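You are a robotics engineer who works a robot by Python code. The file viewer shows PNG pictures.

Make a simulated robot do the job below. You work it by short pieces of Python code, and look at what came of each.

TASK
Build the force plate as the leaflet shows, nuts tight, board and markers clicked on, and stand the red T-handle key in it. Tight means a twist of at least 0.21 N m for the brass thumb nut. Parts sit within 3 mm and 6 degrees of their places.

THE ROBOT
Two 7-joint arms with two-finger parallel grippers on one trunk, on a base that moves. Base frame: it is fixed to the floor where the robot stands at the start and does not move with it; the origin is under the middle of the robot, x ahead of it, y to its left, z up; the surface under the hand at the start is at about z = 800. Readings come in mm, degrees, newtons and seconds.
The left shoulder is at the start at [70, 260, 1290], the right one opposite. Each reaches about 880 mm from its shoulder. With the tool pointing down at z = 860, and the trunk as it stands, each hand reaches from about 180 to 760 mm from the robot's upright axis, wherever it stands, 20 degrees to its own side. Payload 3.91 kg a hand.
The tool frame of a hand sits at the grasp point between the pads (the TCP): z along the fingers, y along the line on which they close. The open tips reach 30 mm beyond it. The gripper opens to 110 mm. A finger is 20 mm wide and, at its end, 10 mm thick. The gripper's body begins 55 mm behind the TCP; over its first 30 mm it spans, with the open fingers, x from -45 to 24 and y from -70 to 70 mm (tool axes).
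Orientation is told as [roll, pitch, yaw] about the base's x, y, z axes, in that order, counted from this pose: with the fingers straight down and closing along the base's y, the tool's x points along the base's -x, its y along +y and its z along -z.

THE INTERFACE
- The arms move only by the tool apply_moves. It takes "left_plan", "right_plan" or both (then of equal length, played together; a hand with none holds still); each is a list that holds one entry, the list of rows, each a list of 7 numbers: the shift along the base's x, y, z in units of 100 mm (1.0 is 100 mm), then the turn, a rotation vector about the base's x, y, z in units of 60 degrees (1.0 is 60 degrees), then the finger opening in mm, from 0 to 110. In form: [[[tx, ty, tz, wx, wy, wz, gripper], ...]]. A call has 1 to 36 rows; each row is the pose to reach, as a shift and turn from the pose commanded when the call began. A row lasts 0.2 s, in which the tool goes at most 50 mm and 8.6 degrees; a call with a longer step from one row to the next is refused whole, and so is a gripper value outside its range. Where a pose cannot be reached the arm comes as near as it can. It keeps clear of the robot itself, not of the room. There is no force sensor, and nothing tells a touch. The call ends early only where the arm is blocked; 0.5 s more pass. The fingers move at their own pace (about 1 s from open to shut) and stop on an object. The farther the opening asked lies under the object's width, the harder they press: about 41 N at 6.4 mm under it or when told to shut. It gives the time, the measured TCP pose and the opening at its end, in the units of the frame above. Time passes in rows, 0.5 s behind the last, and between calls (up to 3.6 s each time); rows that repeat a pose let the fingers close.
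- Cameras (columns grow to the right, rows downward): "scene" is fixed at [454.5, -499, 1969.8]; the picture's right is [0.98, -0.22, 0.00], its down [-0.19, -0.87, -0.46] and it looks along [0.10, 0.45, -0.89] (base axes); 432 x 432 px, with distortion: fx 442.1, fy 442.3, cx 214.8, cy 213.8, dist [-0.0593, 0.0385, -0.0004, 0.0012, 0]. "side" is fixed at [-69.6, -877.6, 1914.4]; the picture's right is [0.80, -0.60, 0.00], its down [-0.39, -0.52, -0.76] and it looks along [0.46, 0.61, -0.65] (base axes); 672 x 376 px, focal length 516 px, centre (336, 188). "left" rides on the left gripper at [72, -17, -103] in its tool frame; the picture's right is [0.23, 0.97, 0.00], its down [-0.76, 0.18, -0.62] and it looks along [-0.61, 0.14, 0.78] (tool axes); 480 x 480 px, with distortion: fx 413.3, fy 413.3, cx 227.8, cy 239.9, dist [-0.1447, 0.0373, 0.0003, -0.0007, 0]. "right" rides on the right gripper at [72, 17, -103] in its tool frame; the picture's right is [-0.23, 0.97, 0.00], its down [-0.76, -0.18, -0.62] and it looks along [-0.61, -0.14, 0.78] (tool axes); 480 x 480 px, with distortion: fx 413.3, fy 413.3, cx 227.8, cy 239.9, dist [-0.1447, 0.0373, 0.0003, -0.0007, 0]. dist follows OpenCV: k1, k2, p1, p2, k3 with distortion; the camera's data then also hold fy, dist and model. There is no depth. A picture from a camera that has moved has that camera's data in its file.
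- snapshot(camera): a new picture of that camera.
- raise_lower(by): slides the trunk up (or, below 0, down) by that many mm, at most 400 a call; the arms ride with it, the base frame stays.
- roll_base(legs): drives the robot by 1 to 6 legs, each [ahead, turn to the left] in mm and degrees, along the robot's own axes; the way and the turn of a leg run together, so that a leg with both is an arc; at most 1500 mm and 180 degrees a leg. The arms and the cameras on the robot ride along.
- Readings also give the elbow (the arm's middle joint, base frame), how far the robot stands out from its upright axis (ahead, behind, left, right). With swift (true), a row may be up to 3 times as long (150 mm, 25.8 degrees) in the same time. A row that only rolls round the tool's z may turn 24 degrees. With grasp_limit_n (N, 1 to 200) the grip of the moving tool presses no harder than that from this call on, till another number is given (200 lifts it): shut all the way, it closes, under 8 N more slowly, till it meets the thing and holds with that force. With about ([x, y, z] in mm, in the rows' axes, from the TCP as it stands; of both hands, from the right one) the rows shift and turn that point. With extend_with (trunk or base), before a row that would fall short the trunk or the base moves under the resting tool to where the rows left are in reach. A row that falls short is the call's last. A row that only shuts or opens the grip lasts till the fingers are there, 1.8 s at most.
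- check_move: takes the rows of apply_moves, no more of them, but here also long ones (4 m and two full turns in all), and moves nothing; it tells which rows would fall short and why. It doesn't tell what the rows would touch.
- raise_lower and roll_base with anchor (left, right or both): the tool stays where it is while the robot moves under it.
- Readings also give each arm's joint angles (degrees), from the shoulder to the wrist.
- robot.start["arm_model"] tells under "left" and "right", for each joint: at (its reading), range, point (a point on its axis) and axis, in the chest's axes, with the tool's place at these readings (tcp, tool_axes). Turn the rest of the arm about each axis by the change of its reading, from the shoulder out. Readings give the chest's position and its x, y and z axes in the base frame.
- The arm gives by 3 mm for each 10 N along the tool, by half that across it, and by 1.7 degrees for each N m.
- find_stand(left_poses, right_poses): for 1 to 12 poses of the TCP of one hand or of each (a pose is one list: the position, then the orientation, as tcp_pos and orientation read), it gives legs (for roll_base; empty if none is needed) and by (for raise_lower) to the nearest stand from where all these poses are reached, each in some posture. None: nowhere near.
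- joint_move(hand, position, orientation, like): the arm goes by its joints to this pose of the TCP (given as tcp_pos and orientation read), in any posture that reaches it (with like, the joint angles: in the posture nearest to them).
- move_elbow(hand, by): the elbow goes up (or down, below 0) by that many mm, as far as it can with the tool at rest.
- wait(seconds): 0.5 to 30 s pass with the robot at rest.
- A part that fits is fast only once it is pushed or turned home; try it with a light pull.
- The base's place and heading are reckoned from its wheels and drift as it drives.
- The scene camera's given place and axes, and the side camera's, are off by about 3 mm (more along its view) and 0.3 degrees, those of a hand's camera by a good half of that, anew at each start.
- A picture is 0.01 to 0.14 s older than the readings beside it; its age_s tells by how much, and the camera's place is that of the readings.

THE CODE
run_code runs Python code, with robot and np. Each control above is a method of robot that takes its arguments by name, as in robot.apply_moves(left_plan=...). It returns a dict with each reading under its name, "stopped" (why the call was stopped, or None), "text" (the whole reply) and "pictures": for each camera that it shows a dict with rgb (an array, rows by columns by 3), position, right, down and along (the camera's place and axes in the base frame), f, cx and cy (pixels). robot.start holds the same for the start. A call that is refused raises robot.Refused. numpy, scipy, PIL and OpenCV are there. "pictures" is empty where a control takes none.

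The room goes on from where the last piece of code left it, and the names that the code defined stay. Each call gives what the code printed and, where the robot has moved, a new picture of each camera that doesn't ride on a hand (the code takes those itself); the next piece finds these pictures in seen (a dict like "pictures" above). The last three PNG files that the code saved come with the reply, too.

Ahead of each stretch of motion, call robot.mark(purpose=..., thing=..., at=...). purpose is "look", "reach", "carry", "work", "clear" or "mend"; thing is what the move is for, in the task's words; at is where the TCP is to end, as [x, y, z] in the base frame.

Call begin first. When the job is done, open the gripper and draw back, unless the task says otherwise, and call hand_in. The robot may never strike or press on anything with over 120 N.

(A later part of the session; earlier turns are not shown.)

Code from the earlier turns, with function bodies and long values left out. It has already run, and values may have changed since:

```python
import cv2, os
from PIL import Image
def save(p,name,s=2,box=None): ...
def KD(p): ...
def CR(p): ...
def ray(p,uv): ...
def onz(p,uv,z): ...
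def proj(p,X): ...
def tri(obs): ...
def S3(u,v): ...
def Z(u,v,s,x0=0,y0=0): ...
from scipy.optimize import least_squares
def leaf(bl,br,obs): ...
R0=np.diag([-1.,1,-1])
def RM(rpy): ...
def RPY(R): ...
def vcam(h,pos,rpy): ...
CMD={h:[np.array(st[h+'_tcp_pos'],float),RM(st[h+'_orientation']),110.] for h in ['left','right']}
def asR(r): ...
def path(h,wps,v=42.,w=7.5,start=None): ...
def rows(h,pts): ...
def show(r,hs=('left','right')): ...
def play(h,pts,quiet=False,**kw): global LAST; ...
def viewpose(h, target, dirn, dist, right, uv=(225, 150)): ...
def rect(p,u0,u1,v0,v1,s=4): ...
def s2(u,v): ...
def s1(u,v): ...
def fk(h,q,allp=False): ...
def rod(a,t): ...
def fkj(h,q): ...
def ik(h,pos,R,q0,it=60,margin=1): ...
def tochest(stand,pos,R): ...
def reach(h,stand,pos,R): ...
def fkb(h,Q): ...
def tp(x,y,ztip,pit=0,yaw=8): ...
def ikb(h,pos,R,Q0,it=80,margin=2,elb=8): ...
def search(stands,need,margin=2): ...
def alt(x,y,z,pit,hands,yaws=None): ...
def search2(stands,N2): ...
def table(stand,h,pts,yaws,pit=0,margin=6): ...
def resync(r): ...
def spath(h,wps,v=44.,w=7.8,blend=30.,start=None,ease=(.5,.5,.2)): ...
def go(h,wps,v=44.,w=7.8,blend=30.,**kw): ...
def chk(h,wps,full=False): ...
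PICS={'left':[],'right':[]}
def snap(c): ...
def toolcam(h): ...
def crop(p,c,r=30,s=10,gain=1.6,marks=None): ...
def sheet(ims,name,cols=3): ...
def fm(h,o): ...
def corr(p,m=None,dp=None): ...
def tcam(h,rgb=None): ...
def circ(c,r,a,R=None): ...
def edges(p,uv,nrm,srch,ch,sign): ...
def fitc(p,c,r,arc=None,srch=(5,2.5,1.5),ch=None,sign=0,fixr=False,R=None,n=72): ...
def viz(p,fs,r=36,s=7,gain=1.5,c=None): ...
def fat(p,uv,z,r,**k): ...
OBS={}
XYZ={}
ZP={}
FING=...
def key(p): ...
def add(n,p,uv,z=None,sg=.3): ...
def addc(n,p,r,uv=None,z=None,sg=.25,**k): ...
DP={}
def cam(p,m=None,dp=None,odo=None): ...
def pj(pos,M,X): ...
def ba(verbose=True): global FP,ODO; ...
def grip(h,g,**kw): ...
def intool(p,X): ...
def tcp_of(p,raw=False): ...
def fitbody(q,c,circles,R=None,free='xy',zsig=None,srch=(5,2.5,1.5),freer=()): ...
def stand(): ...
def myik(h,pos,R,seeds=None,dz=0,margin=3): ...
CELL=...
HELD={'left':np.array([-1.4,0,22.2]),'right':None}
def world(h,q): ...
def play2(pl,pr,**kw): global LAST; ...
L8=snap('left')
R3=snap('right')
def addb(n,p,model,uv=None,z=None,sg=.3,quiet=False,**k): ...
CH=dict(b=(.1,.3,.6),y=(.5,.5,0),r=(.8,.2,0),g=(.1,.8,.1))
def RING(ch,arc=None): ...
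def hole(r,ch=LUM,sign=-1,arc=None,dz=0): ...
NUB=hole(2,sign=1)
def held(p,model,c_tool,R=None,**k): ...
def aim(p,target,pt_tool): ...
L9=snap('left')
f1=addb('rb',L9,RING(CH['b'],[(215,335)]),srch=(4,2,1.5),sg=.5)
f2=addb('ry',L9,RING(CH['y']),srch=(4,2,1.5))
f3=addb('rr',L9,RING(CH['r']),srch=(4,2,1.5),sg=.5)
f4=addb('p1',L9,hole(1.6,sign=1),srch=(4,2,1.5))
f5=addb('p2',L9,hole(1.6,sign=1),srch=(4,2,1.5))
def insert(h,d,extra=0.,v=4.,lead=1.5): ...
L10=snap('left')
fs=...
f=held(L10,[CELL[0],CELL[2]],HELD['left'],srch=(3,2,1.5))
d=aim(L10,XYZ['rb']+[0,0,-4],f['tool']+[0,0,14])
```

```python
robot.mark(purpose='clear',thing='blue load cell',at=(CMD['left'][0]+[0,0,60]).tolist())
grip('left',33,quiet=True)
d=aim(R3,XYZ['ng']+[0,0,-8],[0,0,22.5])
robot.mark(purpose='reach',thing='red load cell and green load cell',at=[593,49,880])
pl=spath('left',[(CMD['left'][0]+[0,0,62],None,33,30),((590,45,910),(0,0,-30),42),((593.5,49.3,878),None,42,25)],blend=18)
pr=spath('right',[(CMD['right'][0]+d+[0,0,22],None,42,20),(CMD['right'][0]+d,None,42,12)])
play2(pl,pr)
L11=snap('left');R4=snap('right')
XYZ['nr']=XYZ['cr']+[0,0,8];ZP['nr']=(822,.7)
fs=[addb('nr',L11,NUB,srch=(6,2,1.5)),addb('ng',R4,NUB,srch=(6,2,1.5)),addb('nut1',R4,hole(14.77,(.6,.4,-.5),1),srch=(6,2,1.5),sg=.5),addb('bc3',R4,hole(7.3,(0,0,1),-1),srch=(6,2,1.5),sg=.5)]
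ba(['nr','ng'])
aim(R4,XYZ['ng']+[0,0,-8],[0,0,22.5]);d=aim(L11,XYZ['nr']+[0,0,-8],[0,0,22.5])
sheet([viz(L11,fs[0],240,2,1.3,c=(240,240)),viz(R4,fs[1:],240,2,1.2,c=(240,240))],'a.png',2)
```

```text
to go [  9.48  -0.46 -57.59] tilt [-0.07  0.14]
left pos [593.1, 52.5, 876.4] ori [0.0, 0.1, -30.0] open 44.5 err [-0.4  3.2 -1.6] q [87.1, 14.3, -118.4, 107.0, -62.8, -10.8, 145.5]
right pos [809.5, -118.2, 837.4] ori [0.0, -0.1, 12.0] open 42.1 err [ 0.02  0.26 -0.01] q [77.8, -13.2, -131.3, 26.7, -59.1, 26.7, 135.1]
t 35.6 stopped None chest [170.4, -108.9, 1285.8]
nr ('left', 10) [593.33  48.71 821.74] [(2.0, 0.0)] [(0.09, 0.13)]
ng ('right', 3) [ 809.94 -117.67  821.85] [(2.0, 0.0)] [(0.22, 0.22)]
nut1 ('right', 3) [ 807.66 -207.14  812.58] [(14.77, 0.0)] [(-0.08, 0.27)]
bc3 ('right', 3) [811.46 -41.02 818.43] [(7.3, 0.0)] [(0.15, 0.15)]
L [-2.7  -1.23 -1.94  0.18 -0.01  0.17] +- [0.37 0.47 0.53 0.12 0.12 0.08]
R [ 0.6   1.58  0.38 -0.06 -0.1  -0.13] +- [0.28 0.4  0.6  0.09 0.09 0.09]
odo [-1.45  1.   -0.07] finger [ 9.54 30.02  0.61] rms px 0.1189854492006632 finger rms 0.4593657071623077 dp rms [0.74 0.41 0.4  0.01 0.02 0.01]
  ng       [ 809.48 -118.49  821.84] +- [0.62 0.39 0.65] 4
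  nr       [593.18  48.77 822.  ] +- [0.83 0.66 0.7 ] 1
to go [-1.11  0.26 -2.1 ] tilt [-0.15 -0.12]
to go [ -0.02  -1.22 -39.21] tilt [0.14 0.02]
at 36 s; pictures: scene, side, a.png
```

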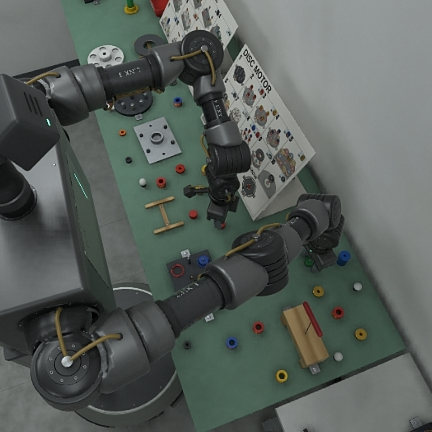

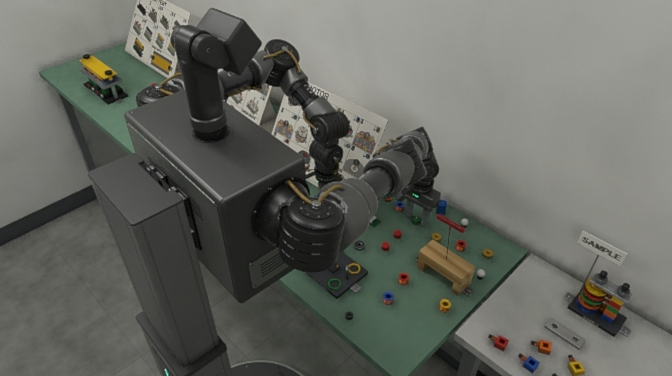

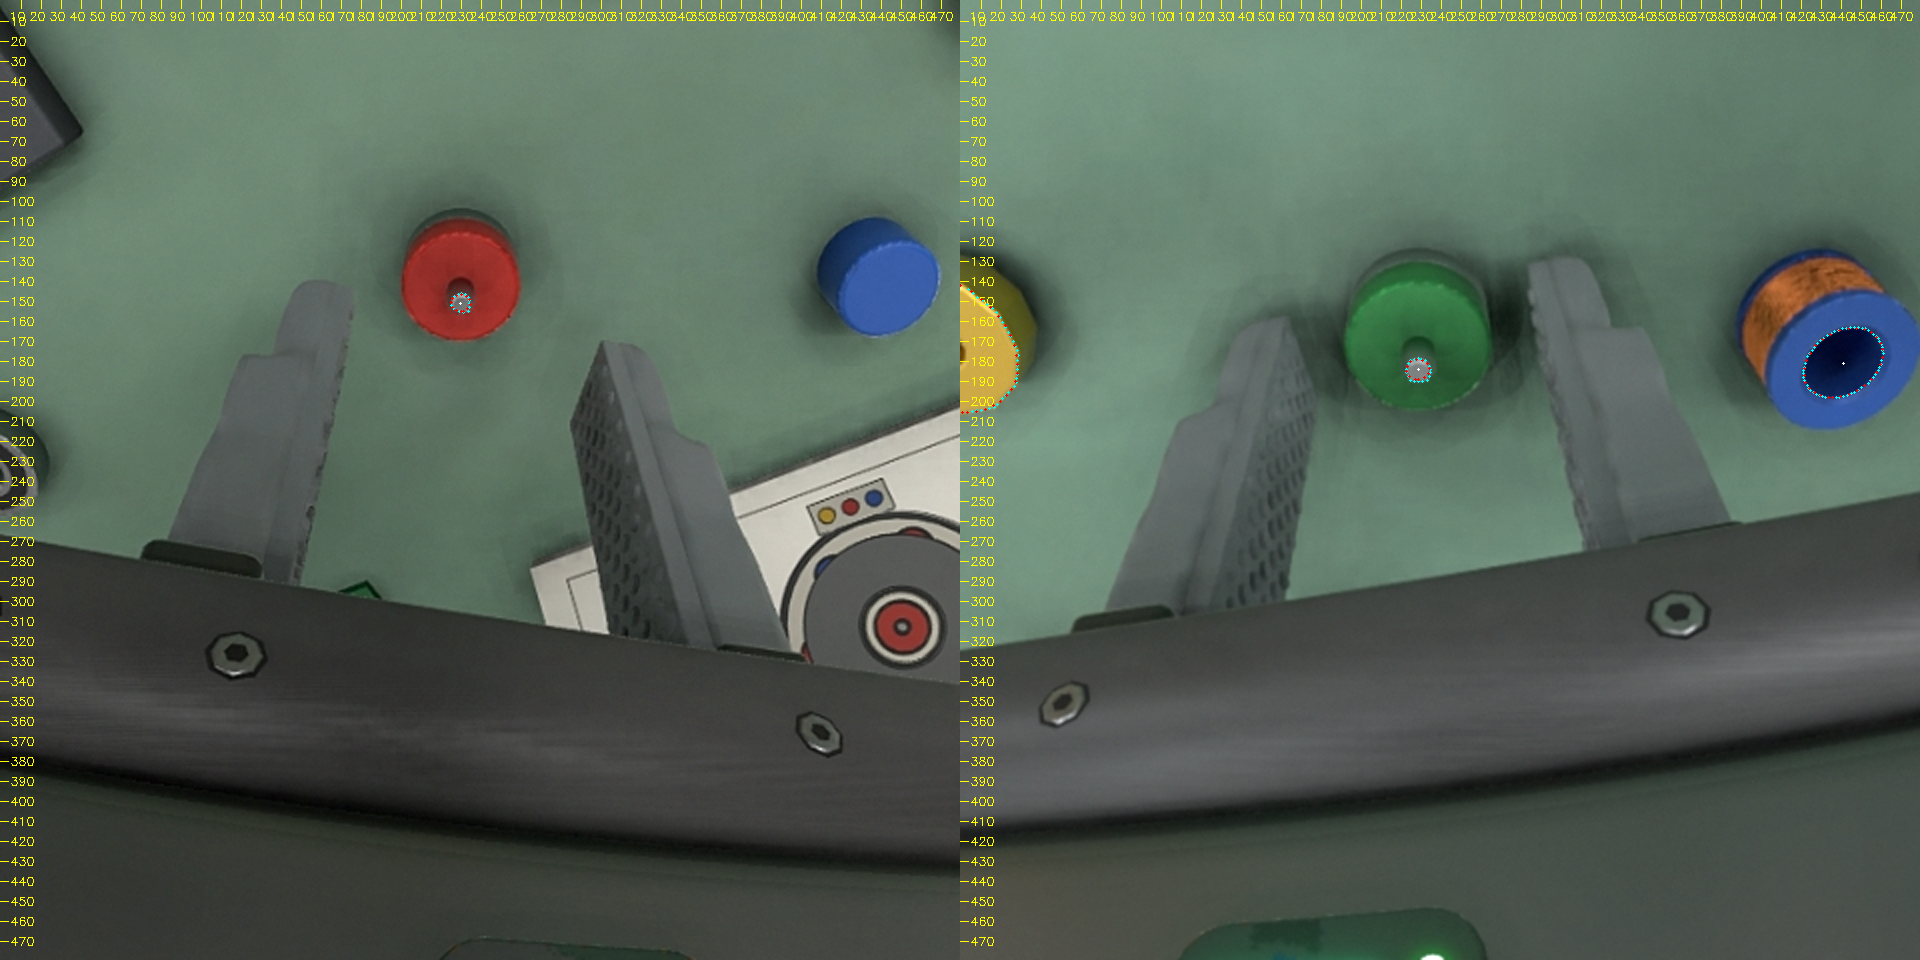

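```python
_sp=spath
def spath(h,wps,v=44.,w=7.8,blend=30.,start=None,ease=(.5,.5,.2)):
    out=_sp(h,wps,v,w,blend,start,ease)
    gs=[(start or CMD[h])[2]]
    for wp in wps: gs.append(gs[-1] if wp[2] is None else wp[2])
    # step the opening instead of ramping it
    ks=[(a,b) for a,b in zip(gs[:-1],gs[1:]) if a!=b];res=[];j=0;cur=gs[0]
    for p,R,g in out:
        while j<len(ks) and abs(g-ks[j][0])>1e-6 and cur==ks[j][0] and (min(ks[j])-1e-6<=g<=max(ks[j])+1e-6): 
            cur=ks[j][1]
            if abs(g-cur)<1e-6: j+=1
            break
        if j<len(ks) and cur==ks[j][1] and not(min(ks[j])+1e-6<g<max(ks[j])-1e-6): j+=1
        res.append((p,R,cur))
    res[-1]=(res[-1][0],res[-1][1],gs[-1]);return res
print([round(x[2],1) for x in spath('left',[(CMD['left'][0]+[0,0,80],None,None),(CMD['left'][0]+[0,200,80],None,60),(CMD['left'][0]+[0,200,0],None,30)])])
robot.mark(purpose='reach',thing='red load cell and green load cell',at=[593,48,837])
pl=spath('left',[(CMD['left'][0]+d+[0,-.5,0],None,None,14)]);pr=spath('right',[(CMD['right'][0]+[-1,.2,-1.6],None,None,3)])
play2(pl,pr)
L12=snap('left');f=addb('nr',L12,NUB,srch=(6,2,1.5));print(intool(L12,f['c']))
assert abs(f['res'][0][1])<.5
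p,R,_=CMD['left'];q,Q,_=CMD['right'];play2([(p,R,20)],[(q,Q,20)])
L13=snap('left');R5=snap('right')
t=tcam('left')
for uv in[(148,140),(133,176),(117,177),(104,213),(81,269)]:
    dd=ray(t,uv);print(t['position']+dd*(10-t['position'][0])/dd[0]-[0,-23.2,0])
for yw in(53,68,98,128,143): print(yw,[myik('right',*tp(458.6,-168.5,z,0,yw)) for z in(818,890)])
for yw in(-52,-82,-112,-127): print(yw,[myik('left',*tp(444,-65.5,z,0,yw)) for z in(818,890)])
sheet([crop(L13,(232,190),70,5,1.6),crop(R5,(228,180),70,5,1.3)],'a.png',2)
```

```text
[42, 42, 60, 60, 60, 60, 60, 60, 30, 30]
left pos [591.9, 48.4, 837.6] ori [-0.1, 0.1, -30.1] open 41.9 err [-1.58  0.82 -1.19] q [82.6, 13.4, -119.7, 102.4, -60.6, -13.4, 142.2]
right pos [808.1, -118.2, 835.2] ori [0.0, -0.1, 12.0] open 42.1 err [-0.38  0.06 -0.61] q [77.5, -13.3, -131.4, 26.5, -58.9, 26.7, 135.1]
t 36.9 stopped None chest [170.3, -108.8, 1285.8]
nr ('left', 11) [592.89  50.03 822.  ] [(2.0, 0.0)] [(0.26, 0.26)]
[-0.83  1.86 16.95]
left pos [592.4, 48.8, 837.1] ori [-0.1, 0.1, -30.1] open 24.5 err [-1.08  1.22 -1.69] q [82.5, 13.4, -119.7, 102.2, -60.6, -13.4, 142.0]
right pos [807.9, -118.2, 835.6] ori [0.0, -0.1, 12.0] open 24.9 err [-0.58  0.06 -0.21] q [77.5, -13.3, -131.2, 26.6, -59.0, 26.5, 135.1]
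t 38.1 stopped None chest [170.2, -108.8, 1285.8]
[10.   -9.46 26.91]
[10.   -9.93  1.74]
[ 10.   -14.2   -0.45]
[ 10.   -13.64 -18.58]
[ 10.   -13.68 -39.69]
53 [(array([  79.,    1., -123.,  126.,  -68.,  -28.,  164.]), 0.0), (array([ 100.,   -6., -132.,  134.,  -49.,  -20.,  169.]), 9.0)]
68 [(array([  81.,   -0., -126.,  126.,  -64.,  -28.,  150.]), 0.0), (array([  89.,   -0., -117.,  136.,  -71.,  -20.,  160.]), 0.0)]
98 [(array([  85.,   -4., -132.,  126.,  -57.,  -27.,  120.]), 0.0), (array([  93.,   -3., -123.,  136.,  -64.,  -20.,  130.]), 0.0)]
128 [(array([  89.,   -7., -137.,  126.,  -50.,  -26.,   91.]), 0.0), (array([  97.,   -5., -127.,  135.,  -56.,  -20.,   99.]), 0.0)]
143 [(array([  91.,  -10., -141.,  126.,  -44.,  -26.,   77.]), 0.0), (array([  99.,   -7., -129.,  135.,  -53.,  -21.,   84.]), 0.0)]
-52 [(array([  79.,   -9., -121.,  118.,  -69.,  -23.,  158.]), 0.0), (array([  89.,  -10., -114.,  127.,  -71.,  -15.,  167.]), 0.0)]
-82 [(array([  80.,  -10., -123.,  118.,  -66.,  -22.,  129.]), 0.0), (array([  90.,  -10., -115.,  127.,  -69.,  -15.,  137.]), 0.0)]
-112 [(array([  82.,  -11., -125.,  118.,  -64.,  -22.,   99.]), 0.0), (array([  91.,  -11., -117.,  127.,  -67.,  -15.,  108.]), 0.0)]
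-127 [(array([  83.,  -11., -125.,  118.,  -63.,  -22.,   84.]), 0.0), (array([  91.,  -11., -117.,  127.,  -67.,  -15.,   93.]), 0.0)]
at 38 s; pictures: scene, side, a.png
```

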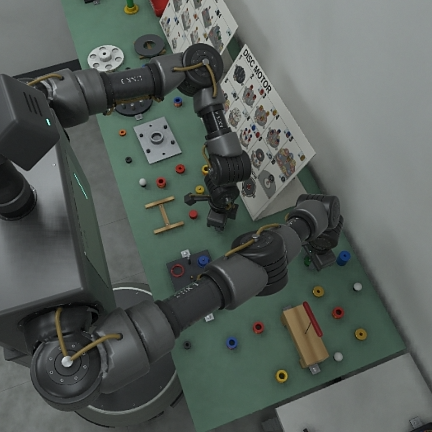

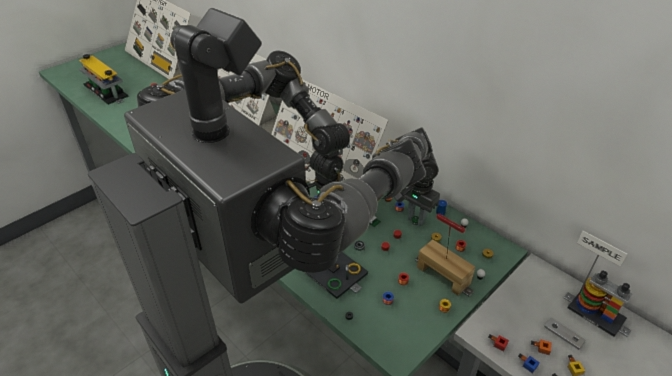

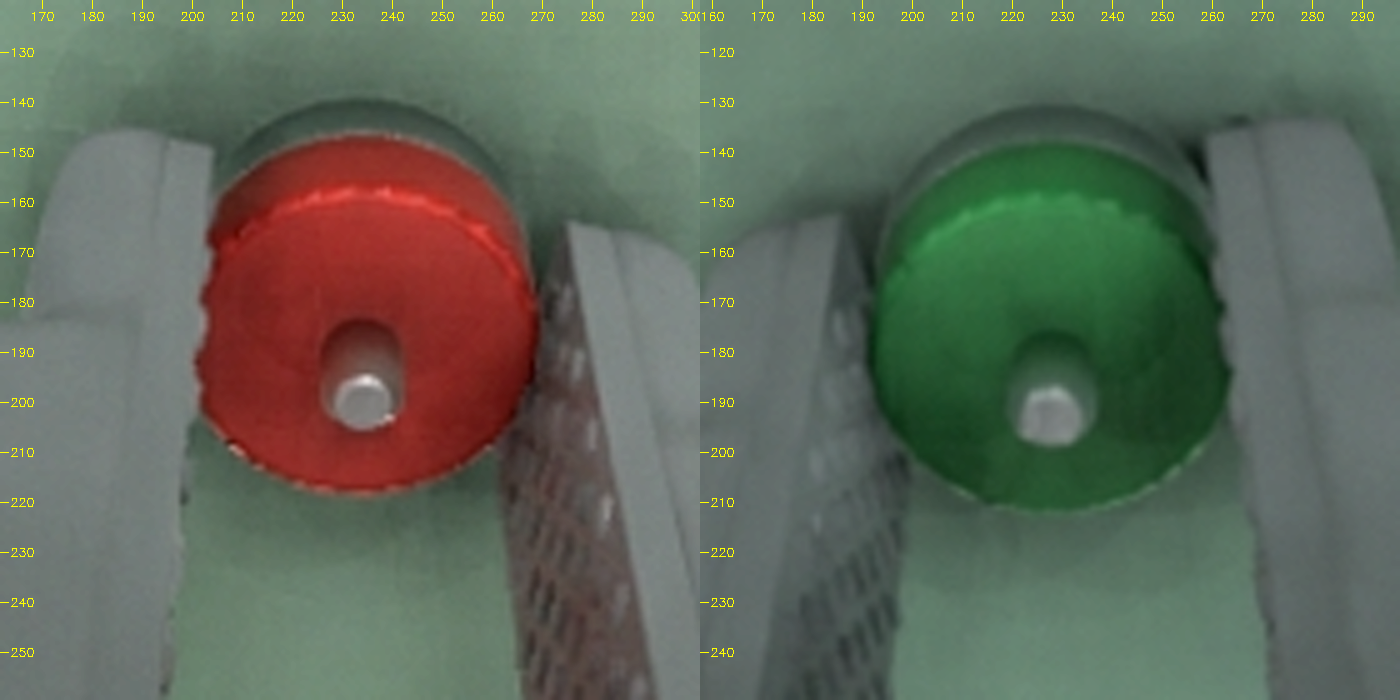

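```python
def mkmask(p,heldcyl=None):
    h=p['h'];t=tcam(h);m=np.zeros((480,480),np.uint8);o=p['open']/2
    cv2.fillPoly(m,[np.array([(0,266),(480,338),(480,480),(0,480)] if h=='left' else [(0,322),(480,245),(480,480),(0,480)])],1)
    def hull(X): cv2.fillConvexPoly(m,cv2.convexHull(np.round(proj(t,np.array(X,float))).astype(np.int32)),1)
    for s in(-1,1):
        hull([(x,s*y,z) for x in(-10,10) for y in(o-.3,o+10.5) for z in(0,30.3)]);hull([(x,s*y,z) for x in(-10.5,10.5) for y in(o-.3,o+15) for z in(-45,2)])
    if heldcyl is not None:
        for c,r,z0,z1 in heldcyl:
            a=np.linspace(0,6.283,40);hull(np.vstack([circ((c[0],c[1],z),r,a) for z in(z0,z1)]))
    return cv2.dilate(m,np.ones((5,5),np.uint8))
_edges=edges
def edges(p,uv,nrm,srch,ch,sign):
    E,b,ok=_edges(p,uv,nrm,srch,ch,sign)
    m=p.get('mask')
    if m is not None:
        i=np.clip(np.round(uv).astype(int),0,479);ok=ok&(m[i[:,1],i[:,0]]==0)
    return E,b,ok
MOD={'rb':RING(CH['b']),'ry':RING(CH['y']),'rr':RING(CH['r']),'rg':RING(CH['g']),'p1':hole(1.5,sign=1),'p2':hole(1.5,sign=1)}
def ptfit(p,obs):
    """pose-only refinement of one picture against known points"""
    def f(x):
        q=cam(p,dp=x);return np.r_[np.concatenate([(proj(q,XYZ[n])-uv)/sg for n,uv,sg in obs]),x/np.repeat([.9,.06],3)]
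    s=least_squares(f,np.zeros(6),loss='soft_l1',f_scale=2.5);DP[key(p)]=s.x;return s
def track(p,names,heldcyl=None,first=5,keep=True):
    p['mask']=mkmask(p,heldcyl);fs={}
    for rnd,sr in enumerate([(first,2.5,1.5),(2,1.5)]):
        obs=[];q=cam(p)
        for n in names:
            k=MOD[n][0];uv=proj(q,circ(XYZ[n],k['r'],np.linspace(0,6.283,40)))
            if (CR(q)[:,2]@(XYZ[n]-q['position']))<20 or np.abs(ray(q,(228,240))@(XYZ[n]-q['position'])/np.linalg.norm(XYZ[n]-q['position']))<.72: continue
            ins=(uv.min(1)>3)&(uv.max(1)<476);i=np.clip(np.round(uv).astype(int),0,479);vis=(ins&(p['mask'][i[:,1],i[:,0]]==0)).mean()
            if vis<(.28 if k['r']>5 else .9): continue
            try: f=fitbody(q,XYZ[n],MOD[n],srch=sr)
            except Exception as e: continue
            if f['res'][0] is None or f['res'][0][1]>.55 or np.linalg.norm(f['c']-XYZ[n])>(3.5 if rnd==0 else 1.2): 
                if rnd: print('  skip',n,f['c']-XYZ[n],f['res'])
                continue
            f['p']=p;fs[n]=f;obs.append((n,f['uv'],.3 if vis>.7 else .6))
        if not obs: print('nothing tracked');p.pop('mask');return []
        s=ptfit(p,obs)
    if keep:
        for n,uv,sg in obs: add(n,p,uv,sg=sg)
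    print('track',key(p),'dp',s.x,{n:np.round(proj(cam(p),XYZ[n])-uv,1).tolist() for n,uv,sg in obs});p.pop('mask')
    return [fs[n] for n,_,_ in obs]
del OBS['nr'][key(L12)]
CELLH=[CELL[0],CELL[2]]
for h,p in(('left',L13),('right',R5)):
    t,R=tcp_of(p);z=(p['tcp'][2]+t[2])/2-814
    HELD[h]=held(p,CELL,[0,0,z],srch=(6,3,2,1.5))['tool']
def cellcyl(h): c=HELD[h];return [(c,13,c[2],c[2]+14)]
robot.mark(purpose='carry',thing='red load cell',at=[444,-65.5,885])
go('left',[((588,45,918),None,None),((446,-64,918),(0,0,-82),None),((445,-65.5,882),None,None,22)])
L14=snap('left');fs=track(L14,MOD,cellcyl('left'));f=held(L14,CELLH,HELD['left'],srch=(3,2,1.5))
d=aim(L14,XYZ['rr']+[0,0,4],HELD['left']+[0,0,14])
Image.fromarray(viz(L14,[f]+fs,240,2,1.5,c=(240,240))).save('a.png')
```

```text
held [-0.52  0.15 23.77] [(2.0, 8.0), (12.8, -14.0), (12.8, 0.0)] [(0.01, 0.09), (0.06, 0.08), (0.08, 0.13)]
held [-0.85 -0.22 22.04] [(2.0, 8.0), (12.8, -14.0), (12.8, 0.0)] [(0.4, 0.4), (0.44, 0.44), (0.25, 0.25)]
left pos [444.6, -64.9, 881.2] ori [0.1, 0.0, -81.7] open 24.5 err [-0.4  0.6 -0.8] q [84.6, -10.0, -119.1, 122.9, -68.6, -19.5, 133.7]
t 41.0 stopped None chest [170.9, -110.3, 1284.4]
track ('left', 13) dp [ 0.07 -0.3   0.3  -0.   -0.01 -0.01] {'rb': [-0.0, 0.1], 'rr': [-0.0, -0.2]}
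held [-0.65  0.18 23.77] [(2.0, 8.0), (12.8, 0.0)] [(-1.48, 1.48), (0.09, 0.24)]
to go [ -0.26  -0.12 -24.09] tilt [0.13 0.  ]
at 41 s; pictures: scene, side, a.png
```

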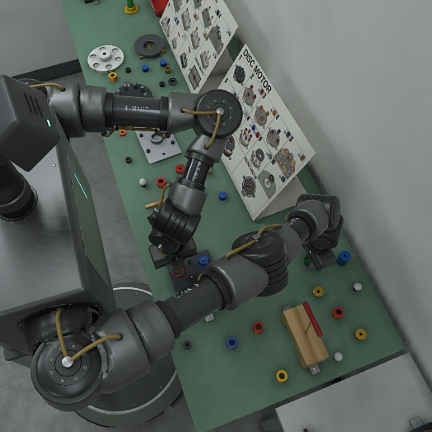

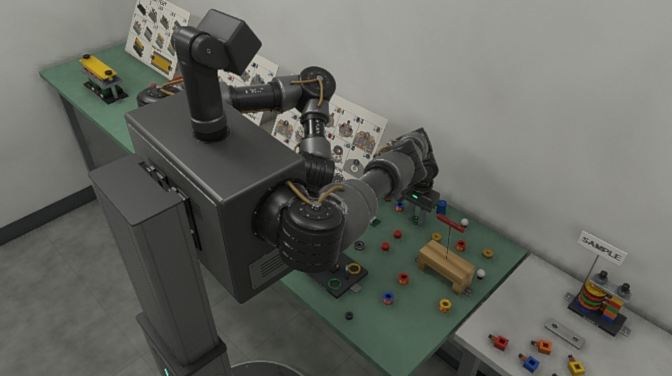

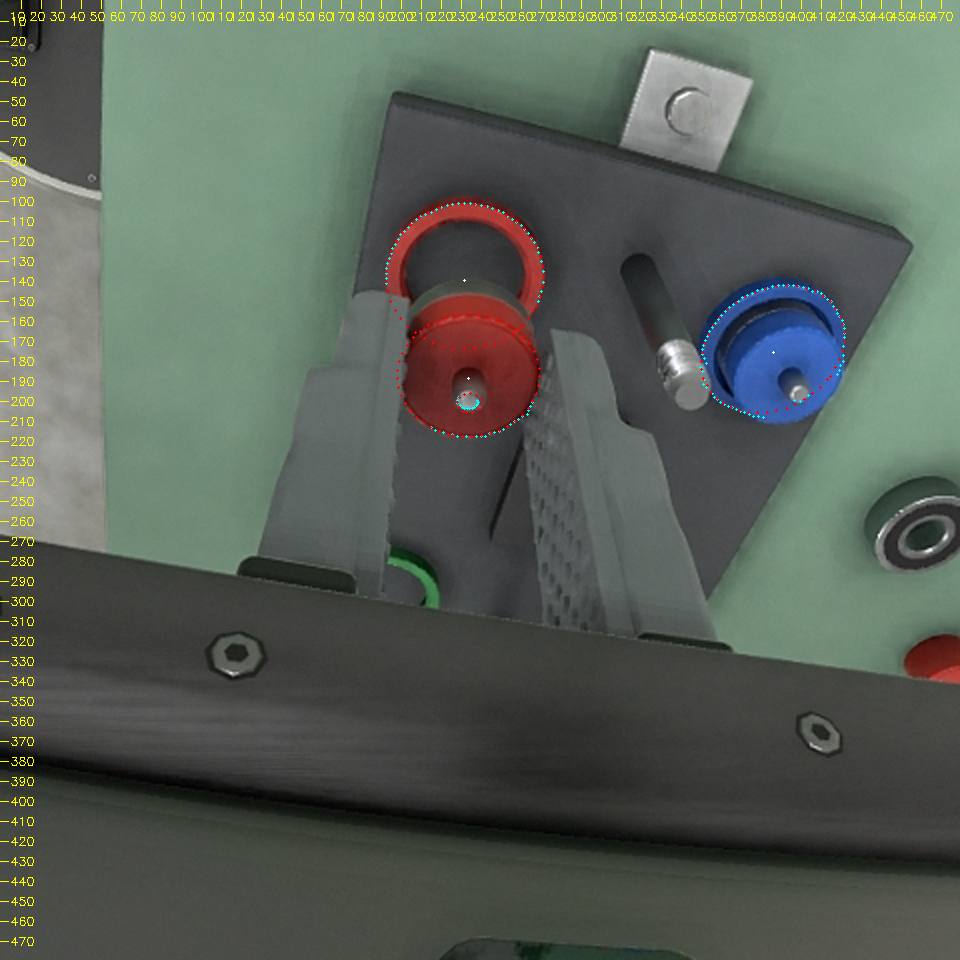

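```python
def place(h,target,pt,names,cyl,d,above=4,depth=4,extra=1.2,tol=2.0,v=3):
    """d: the step to 'above' over target. then measure, correct and go 'depth' under target"""
    go(h,[(CMD[h][0]+d,None,None,14)])
    p=snap(h);fs=track(p,names,cyl)
    d=aim(p,np.array(target)+[0,0,-depth],pt)
    if len(fs)==0 or np.linalg.norm(d[:2])>tol:
        Image.fromarray(viz(p,fs,240,2,1.5,c=(240,240)) if fs else p['rgb']).save('a.png');print('NOT INSERTED');return p,d
    insert(h,d,extra,v=v)
    p2=snap(h);fs2=track(p2,names,cyl);d=aim(p2,np.array(target)+[0,0,-depth],pt)
    sheet([viz(p,fs,100,4,1.6,c=(230,170)),viz(p2,fs2 or fs,100,4,1.6,c=(230,170))],'a.png',2);return p2,d
XYZ['nb']=XYZ['rb']+[0,0,18];f=addb('nb',L14,NUB,srch=(4,2,1.5));print(tri([(cam(L14),f['uv']),(dict(position=XYZ['rb']+[0,0,500],right=[0,1,0],down=[1,0,0],along=[0,0,-1],f=400,cx=0,cy=0),(0,0))]))
p,d=place('left',XYZ['rr'],HELD['left']+[0,0,14],MOD,cellcyl('left'),d)
```

```text
nb ('left', 13) [520.02 -55.33 834.16] [(2.0, 0.0)] [(0.16, 0.18)]
(array([519.52, -55.12, 834.83]), [array([-0.2,  0.1]), array([0.1, 0. ])])
left pos [443.4, -63.7, 857.2] ori [0.1, 0.0, -81.6] open 24.5 err [-1.34  1.92 -0.71] q [81.5, -9.7, -121.3, 119.8, -67.7, -21.9, 130.7]
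t 42.1 stopped None chest [170.9, -110.2, 1284.4]
track ('left', 14) dp [ 0.24  0.19 -0.18  0.    0.    0.01] {'rb': [-0.0, -0.0], 'rr': [0.1, 0.1]}
to go [ 0.3  -0.28 -8.78] tilt [ 0.32 -0.  ]
left pos [444.3, -64.2, 849.6] ori [0.2, 0.0, -81.7] open 24.5 err [-0.74  1.7   1.67] q [80.4, -9.5, -121.9, 118.5, -67.3, -22.5, 129.3]
t 43.1 stopped None chest [170.6, -110.1, 1284.6]
track ('left', 15) dp [ 1.41  0.52  1.31 -0.   -0.02  0.01] {'rb': [0.1, 0.0], 'rr': [-0.2, 0.1]}
to go [-0.27 -0.15 -0.51] tilt [0.21 0.01]
at 43 s; pictures: scene, side, a.png
```

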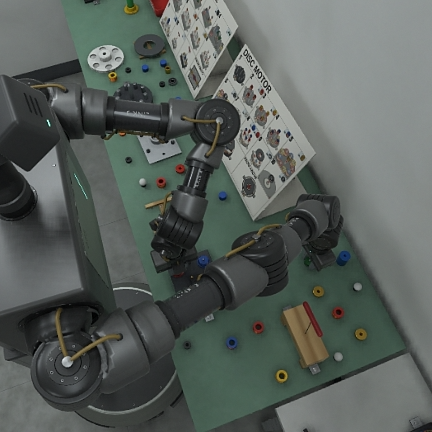

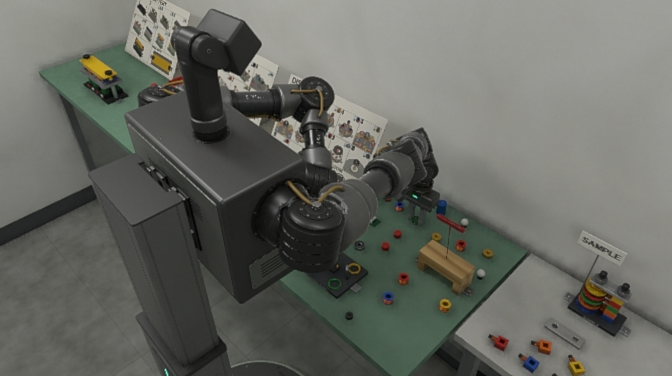

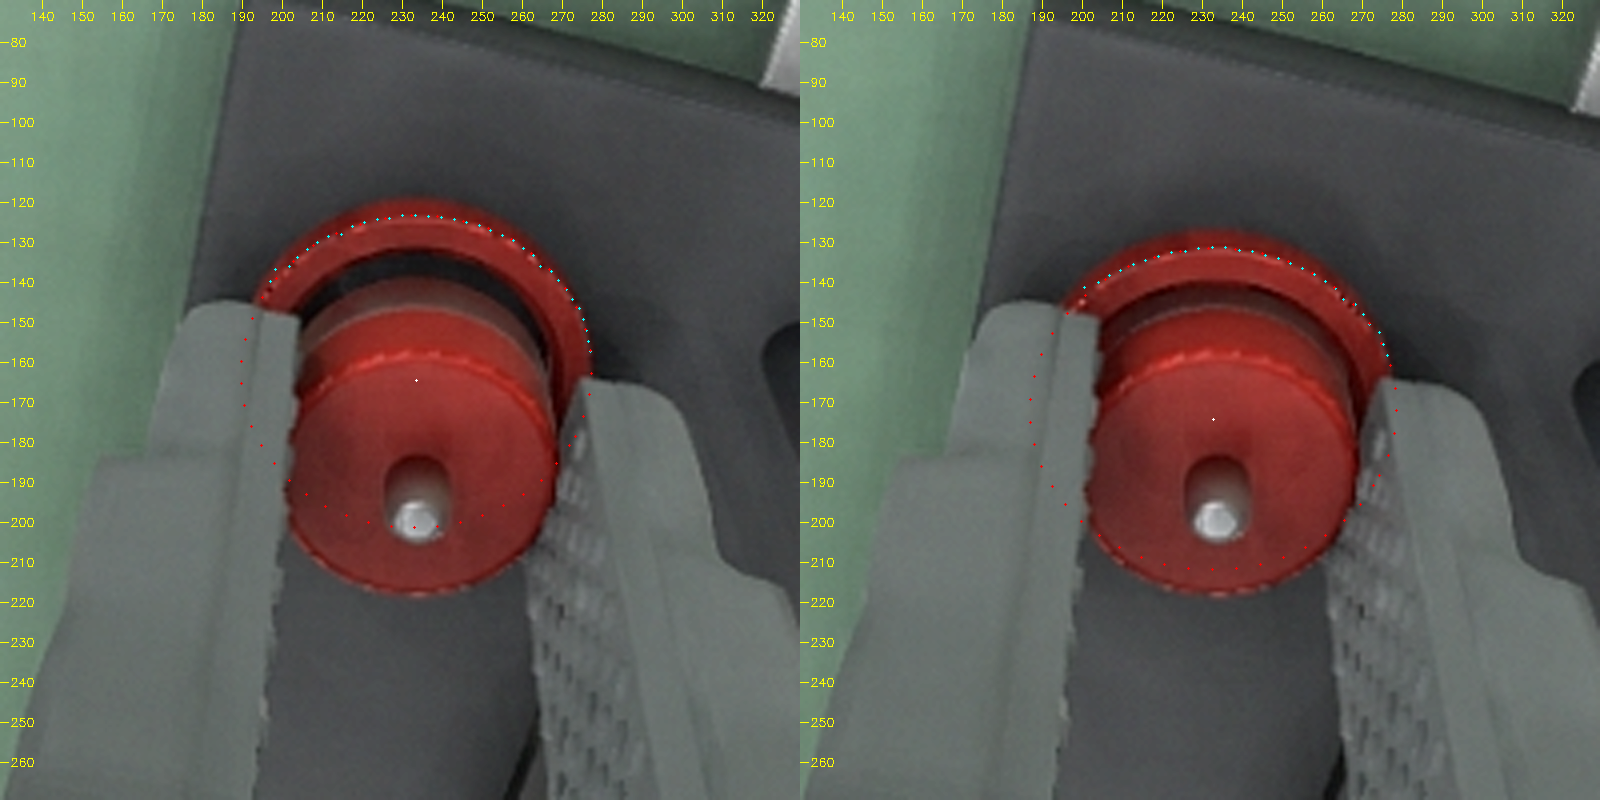

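```python
robot.mark(purpose='clear',thing='red load cell',at=(CMD['left'][0]+[0,0,60]).tolist())
grip('left',33,quiet=True)
robot.mark(purpose='carry',thing='green load cell',at=[458.6,-168.6,882])
pl=spath('left',[(CMD['left'][0]+[0,0,65],None,33,30),((553,170,912),(0,0,-30),42),((557.5,176,878),None,42,25)],blend=18)
pr=spath('right',[((804,-119,918),None,None,30),((462,-168,918),(0,0,83),None),((458.6,-168.6,882),None,None,22)])
play2(pl,pr)
L17=snap('left');R6=snap('right')
XYZ['ny']=XYZ['cy']+[0,0,8];ZP['ny']=(822,.7)
f0=addb('ny',L17,NUB,srch=(6,2,1.5))
fs=track(R6,MOD,cellcyl('right'));f=held(R6,CELLH,HELD['right'],srch=(3,2,1.5))
ba(['rb','rr','rg','ry','ny'])
sheet([viz(L17,f0,240,2,1.3,c=(240,240)),viz(R6,fs+[f],240,2,1.2,c=(240,240))],'a.png',2)
```

```text
left pos [556.0, 175.7, 876.6] ori [-0.3, -0.1, -29.7] open 41.7 err [-1.5 -0.3 -1.4] q [88.4, 34.5, -122.6, 117.6, -60.1, -15.9, 134.2]
right pos [459.4, -169.0, 881.5] ori [0.2, 0.2, 82.9] open 24.9 err [ 0.8 -0.4 -0.5] q [83.6, 0.1, -121.2, 130.0, -69.1, -24.3, 139.3]
t 47.5 stopped None chest [169.5, -108.8, 1287.5]
ny ('left', 16) [556.4  176.02 821.85] [(2.0, 0.0)] [(-0.19, 0.19)]
track ('right', 5) dp [ 0.61 -2.24 -0.73 -0.02  0.01 -0.02] {'ry': [0.0, -0.3], 'rg': [-0.5, 0.3], 'p1': [0.0, 0.2]}
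held [-1.5  -0.17 22.04] [(2.0, 8.0), (12.8, 0.0)] [(-0.91, 1.0), (0.06, 0.21)]
L [-2.76 -1.49 -2.21  0.17  0.02  0.18] +- [0.35 0.45 0.48 0.12 0.11 0.08]
R [ 0.57  1.39  0.37 -0.02 -0.1  -0.04] +- [0.28 0.39 0.55 0.09 0.09 0.08]
odo [-1.39  1.15 -0.06] finger [ 9.58 30.55  0.76] rms px 0.12249146687304112 finger rms 0.4821942939337648 dp rms [0.69 0.42 0.43 0.01 0.02 0.01]
  rb       [518.68 -54.76 816.66] +- [0.33 0.26 0.53] 7
  ry       [ 532.73 -157.34  816.69] +- [0.37 0.35 0.54] 4
  rr       [443.66 -64.98 816.68] +- [0.28 0.27 0.54] 7
  rg       [ 457.79 -167.8   816.68] +- [0.38 0.41 0.54] 2
  ny       [556.05 176.18 822.  ] +- [0.82 0.66 0.7 ] 1
at 48 s; pictures: scene, side, a.png
```

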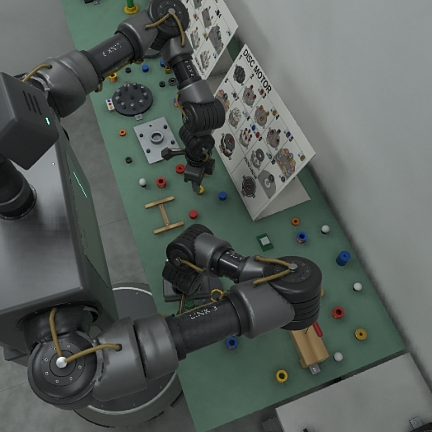

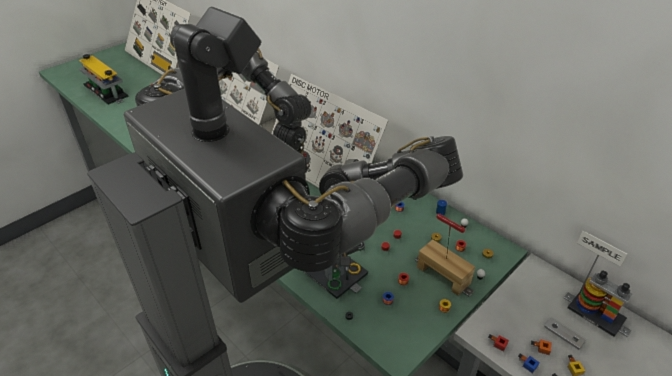

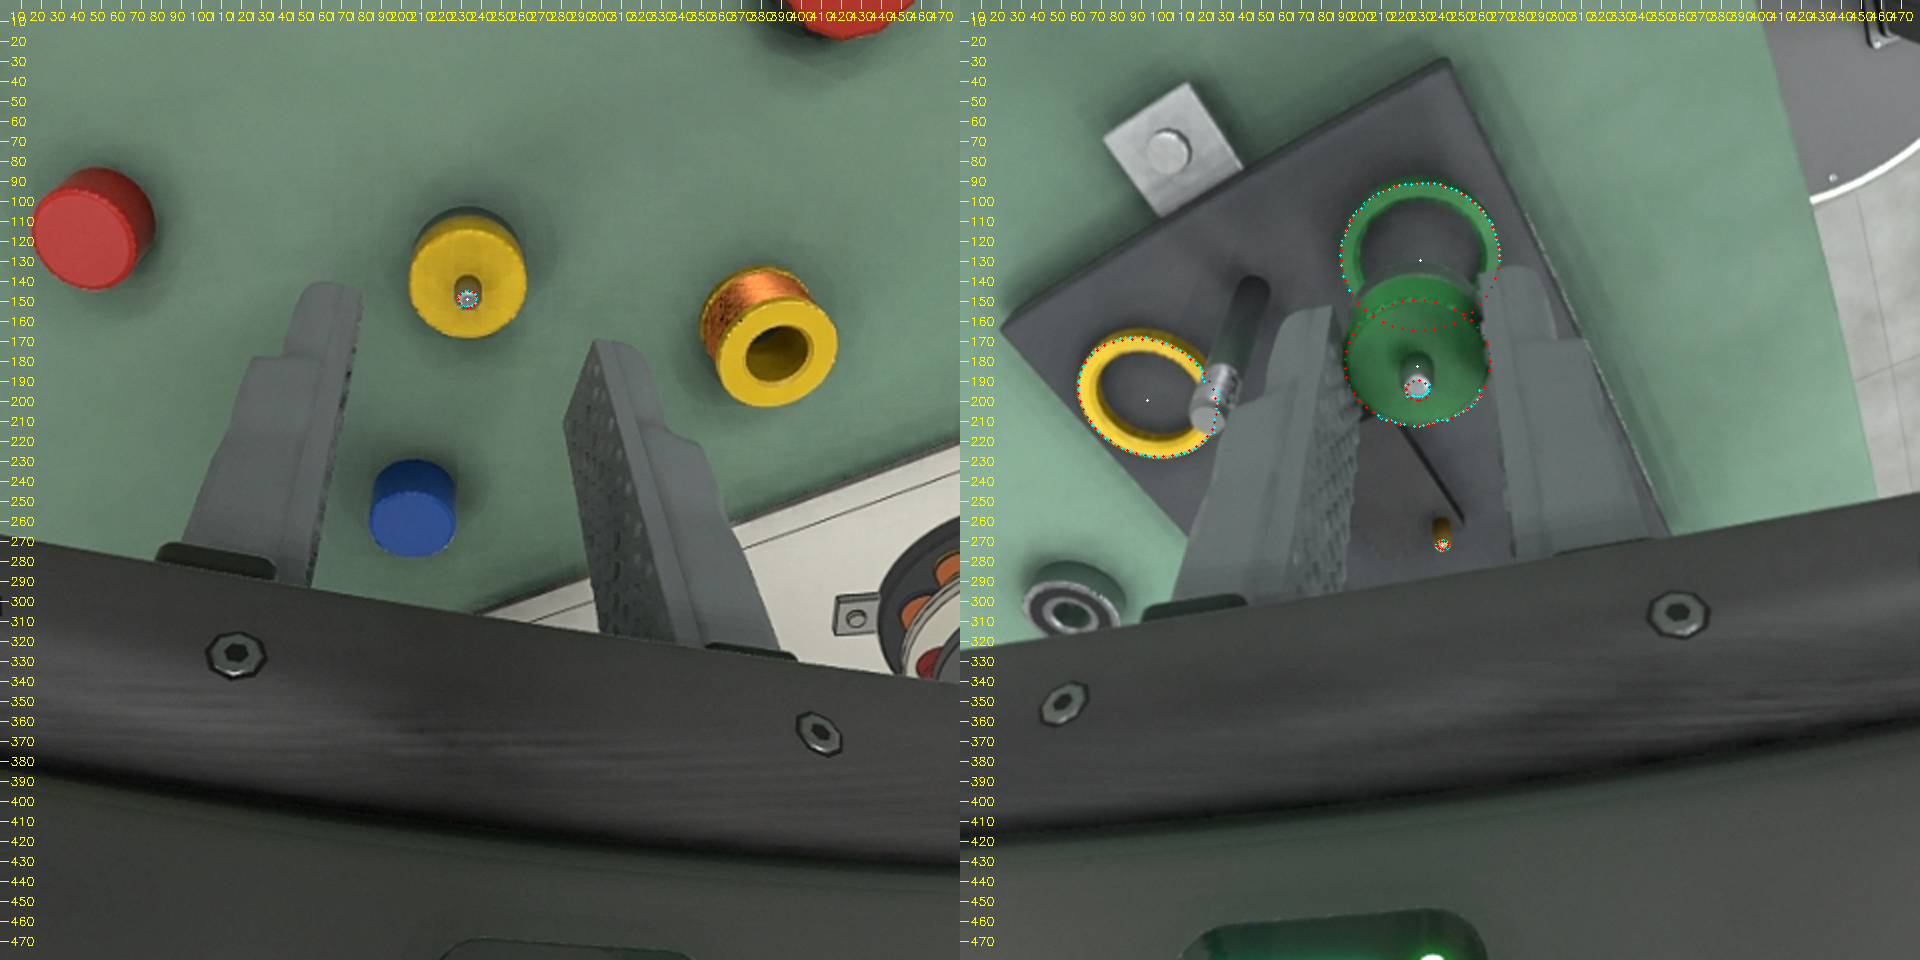

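```python
HELD['right']=held(R5,CELL,HELD['right'],srch=(2,1.5))['tool']
d=aim(R6,XYZ['rg']+[0,0,4],HELD['right']+[0,0,14])
p,d=place('right',XYZ['rg'],HELD['right']+[0,0,14],MOD,cellcyl('right'),d,depth=3.7)
sheet([crop(R6,(125,200),24,14,1.4),crop(PICS['right'][-2],proj(cam(PICS['right'][-2]),XYZ['sR']),24,14,1.4)],'b.png',2)
```

```text
held [-0.48 -0.16 22.04] [(2.0, 8.0), (12.8, -14.0), (12.8, 0.0)] [(0.45, 0.45), (0.34, 0.34), (0.23, 0.23)]
to go [ -1.13  -0.71 -24.35] tilt [0.04 0.22]
right pos [458.0, -169.4, 856.6] ori [0.2, 0.2, 82.9] open 24.9 err [ 0.53 -0.09 -1.05] q [80.1, 0.7, -122.9, 126.5, -68.2, -27.0, 135.7]
t 48.7 stopped None chest [169.5, -108.9, 1287.5]
track ('right', 6) dp [-0.81  0.55 -0.57  0.    0.01  0.02] {'ry': [0.1, 0.0], 'rg': [-0.2, -0.1]}
to go [-0.48  0.03 -7.87] tilt [-0.03  0.19]
right pos [457.3, -169.1, 847.9] ori [0.1, 0.0, 82.8] open 24.9 err [ 0.31  0.18 -0.68] q [78.9, 0.7, -123.5, 125.5, -67.9, -28.1, 134.8]
t 49.9 stopped None chest [170.0, -108.8, 1287.5]
track ('right', 7) dp [-0.9   0.45  0.11  0.01  0.01  0.01] {'ry': [-0.0, 0.0], 'rg': [0.2, 0.0]}
to go [ 0.04 -0.51  0.45] tilt [-0.13  0.06]
at 50 s; pictures: scene, side, a.png, b.png
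```

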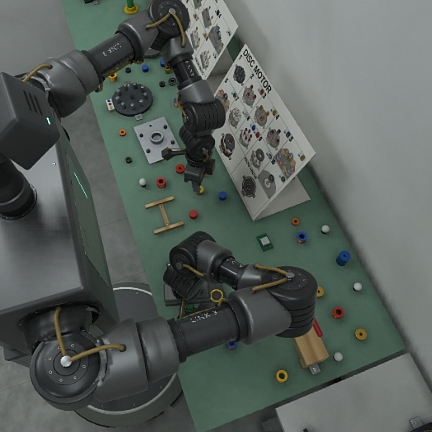

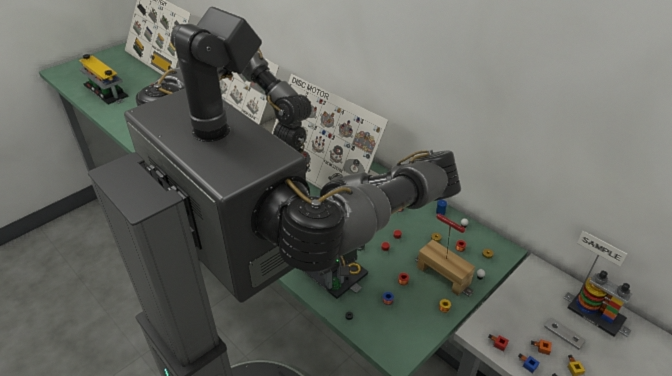

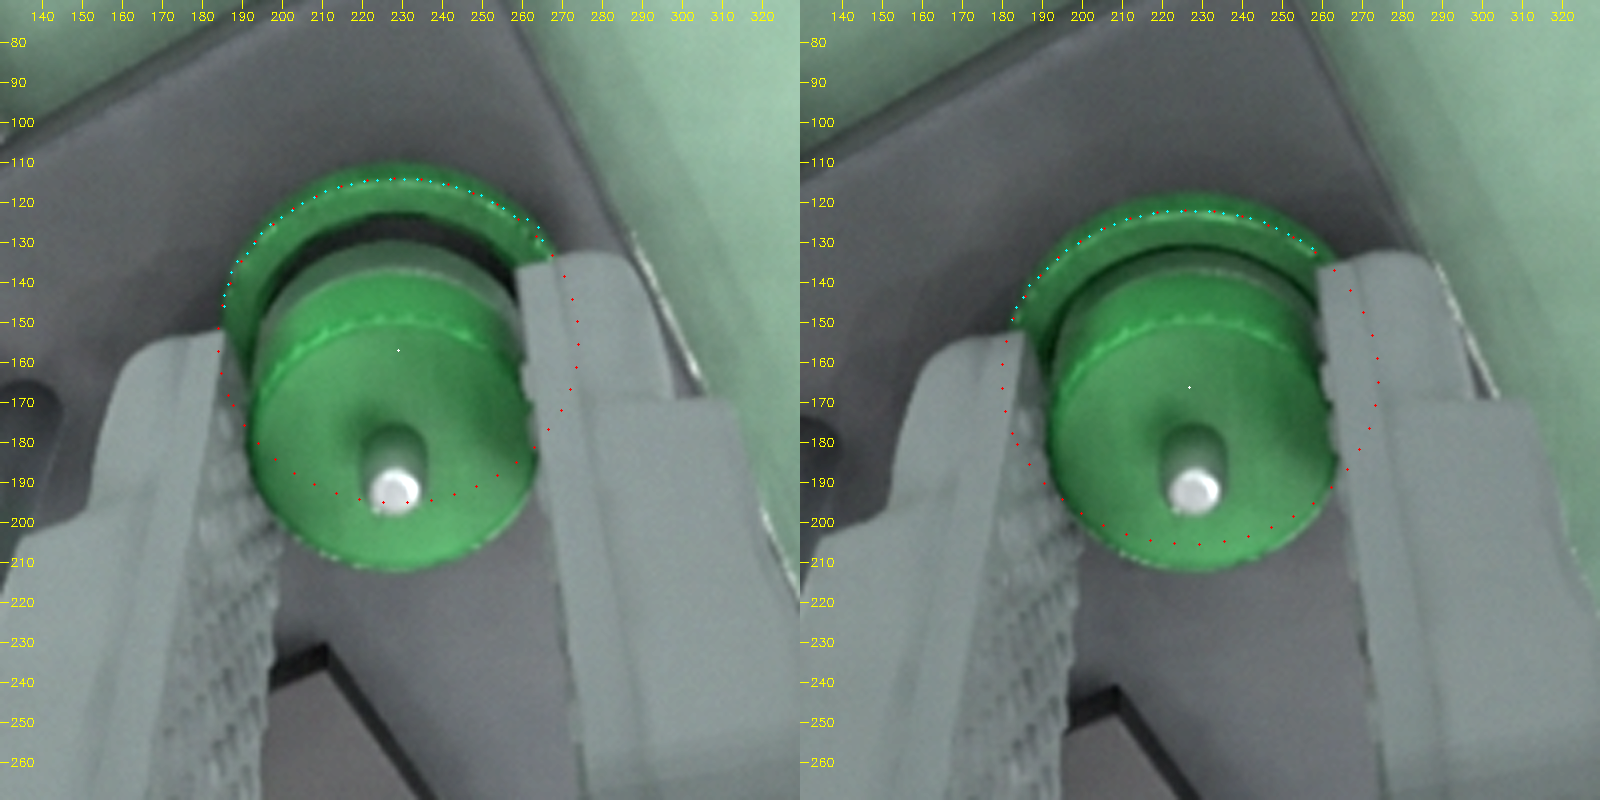

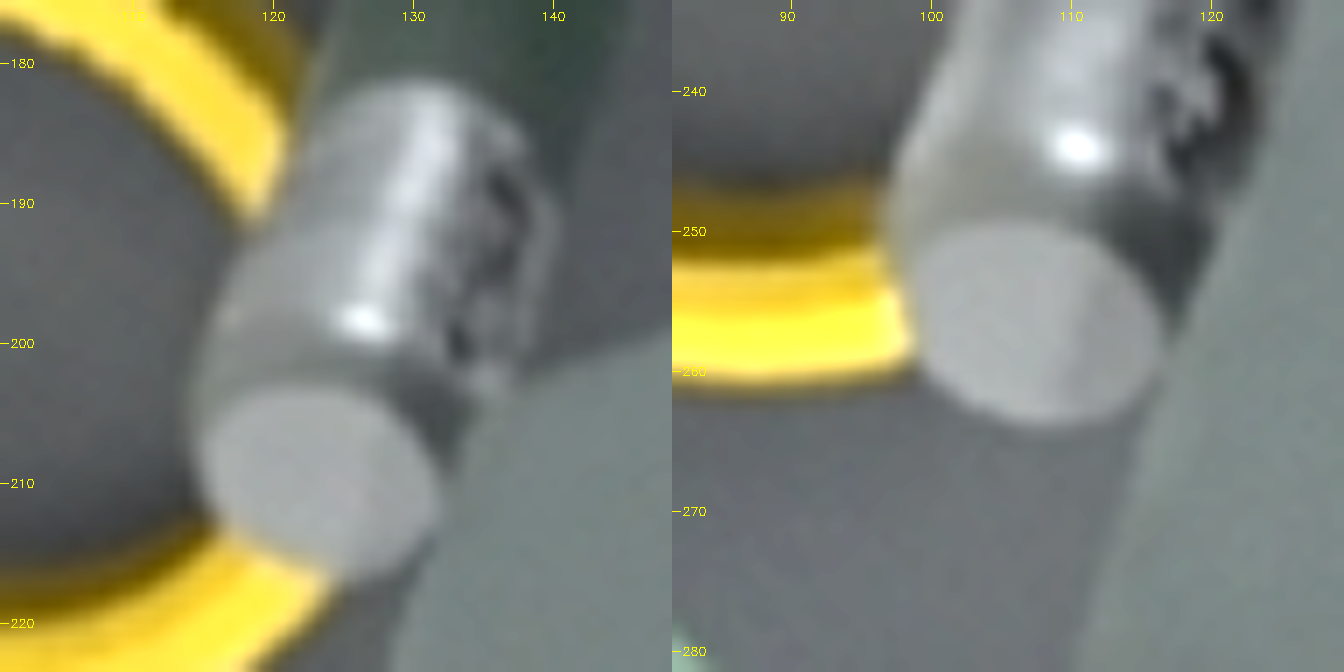

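```python
add('sR',R6,(123.1,209.9),865,.5);add('sR',PICS['right'][-2],(107.6,256.6),865,.5)
def pickcheck(h,n,model,first=6):
    p=snap(h);q=cam(p);f=fitbody(q,XYZ[n],model,srch=(first,2,1.5));f['p']=p;print(n,'seen',f['c']-XYZ[n],f['res'],'tool',intool(p,f['c']));return p,f
robot.mark(purpose='clear',thing='green load cell',at=[440,-340,915])
grip('right',33,quiet=True)
d=aim(L17,XYZ['ny']+[0,0,-8],[0,0,22.7])
pl=spath('left',[(CMD['left'][0]+d,None,None,14)])
pr=spath('right',[(CMD['right'][0]+[0,0,55],None,33,30),((440,-340,915),(0,0,90),36)],blend=18)
play2(pl,pr)
p,f=pickcheck('left','ny',NUB);R9=snap('right')
assert f['res'][0][1]<.5 and np.linalg.norm(intool(p,f['c'])[:2])<4
grip('left',20);L19=snap('left')
t,R=tcp_of(L19);HELD['left']=held(L19,CELL,[0,0,np.mean([t[2],L19['tcp'][2],p['tcp'][2],tcp_of(p)[0][2]])-814],srch=(6,3,2,1.5))['tool']
Image.fromarray(np.hstack([L19['rgb'],R9['rgb']])).resize((1920,960),Image.BICUBIC).save('a.png')
print([myik('left',*tp(533,-157,z,0,-60)) for z in(818,890)])
```

```text
to go [  0.38   0.12 -41.3 ] tilt [-0.12  0.05]
left pos [557.6, 176.8, 836.4] ori [-0.3, 0.0, -29.7] open 41.7 err [-0.28  0.68 -0.3 ] q [83.3, 33.4, -124.1, 112.2, -56.0, -18.4, 129.8]
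right pos [448.9, -257.0, 908.2] ori [0.3, -0.1, 86.6] open 35.9 err [ 8.9 83.  -6.8] q [99.9, -1.8, -146.9, 143.6, -40.0, -34.1, 132.2]
t 52.7 stopped None chest [169.7, -109.3, 1287.0]
ny seen [0.21 1.43 0.  ] [(-0.18, 0.18)] tool [ 1.12 -0.3  12.69]
left pos [557.1, 176.6, 836.3] ori [-0.3, -0.1, -29.7] open 25.1 err [-0.78  0.48 -0.4 ] q [83.3, 33.5, -124.1, 112.2, -56.0, -18.5, 129.8]
t 53.6 stopped None chest [170.8, -110.9, 1286.5]
held [-0.14  0.16 21.49] [(2.0, 8.0), (12.8, -14.0), (12.8, 0.0)] [(-0.05, 0.83), (0.18, 0.18), (0.77, 0.77)]
[(array([  80.,  -17., -117.,   90.,  -66.,   -9.,  132.]), 0.0), (array([  90.,  -16., -112.,   99.,  -68.,   -3.,  139.]), 0.0)]
at 54 s; pictures: scene, side, a.png
```

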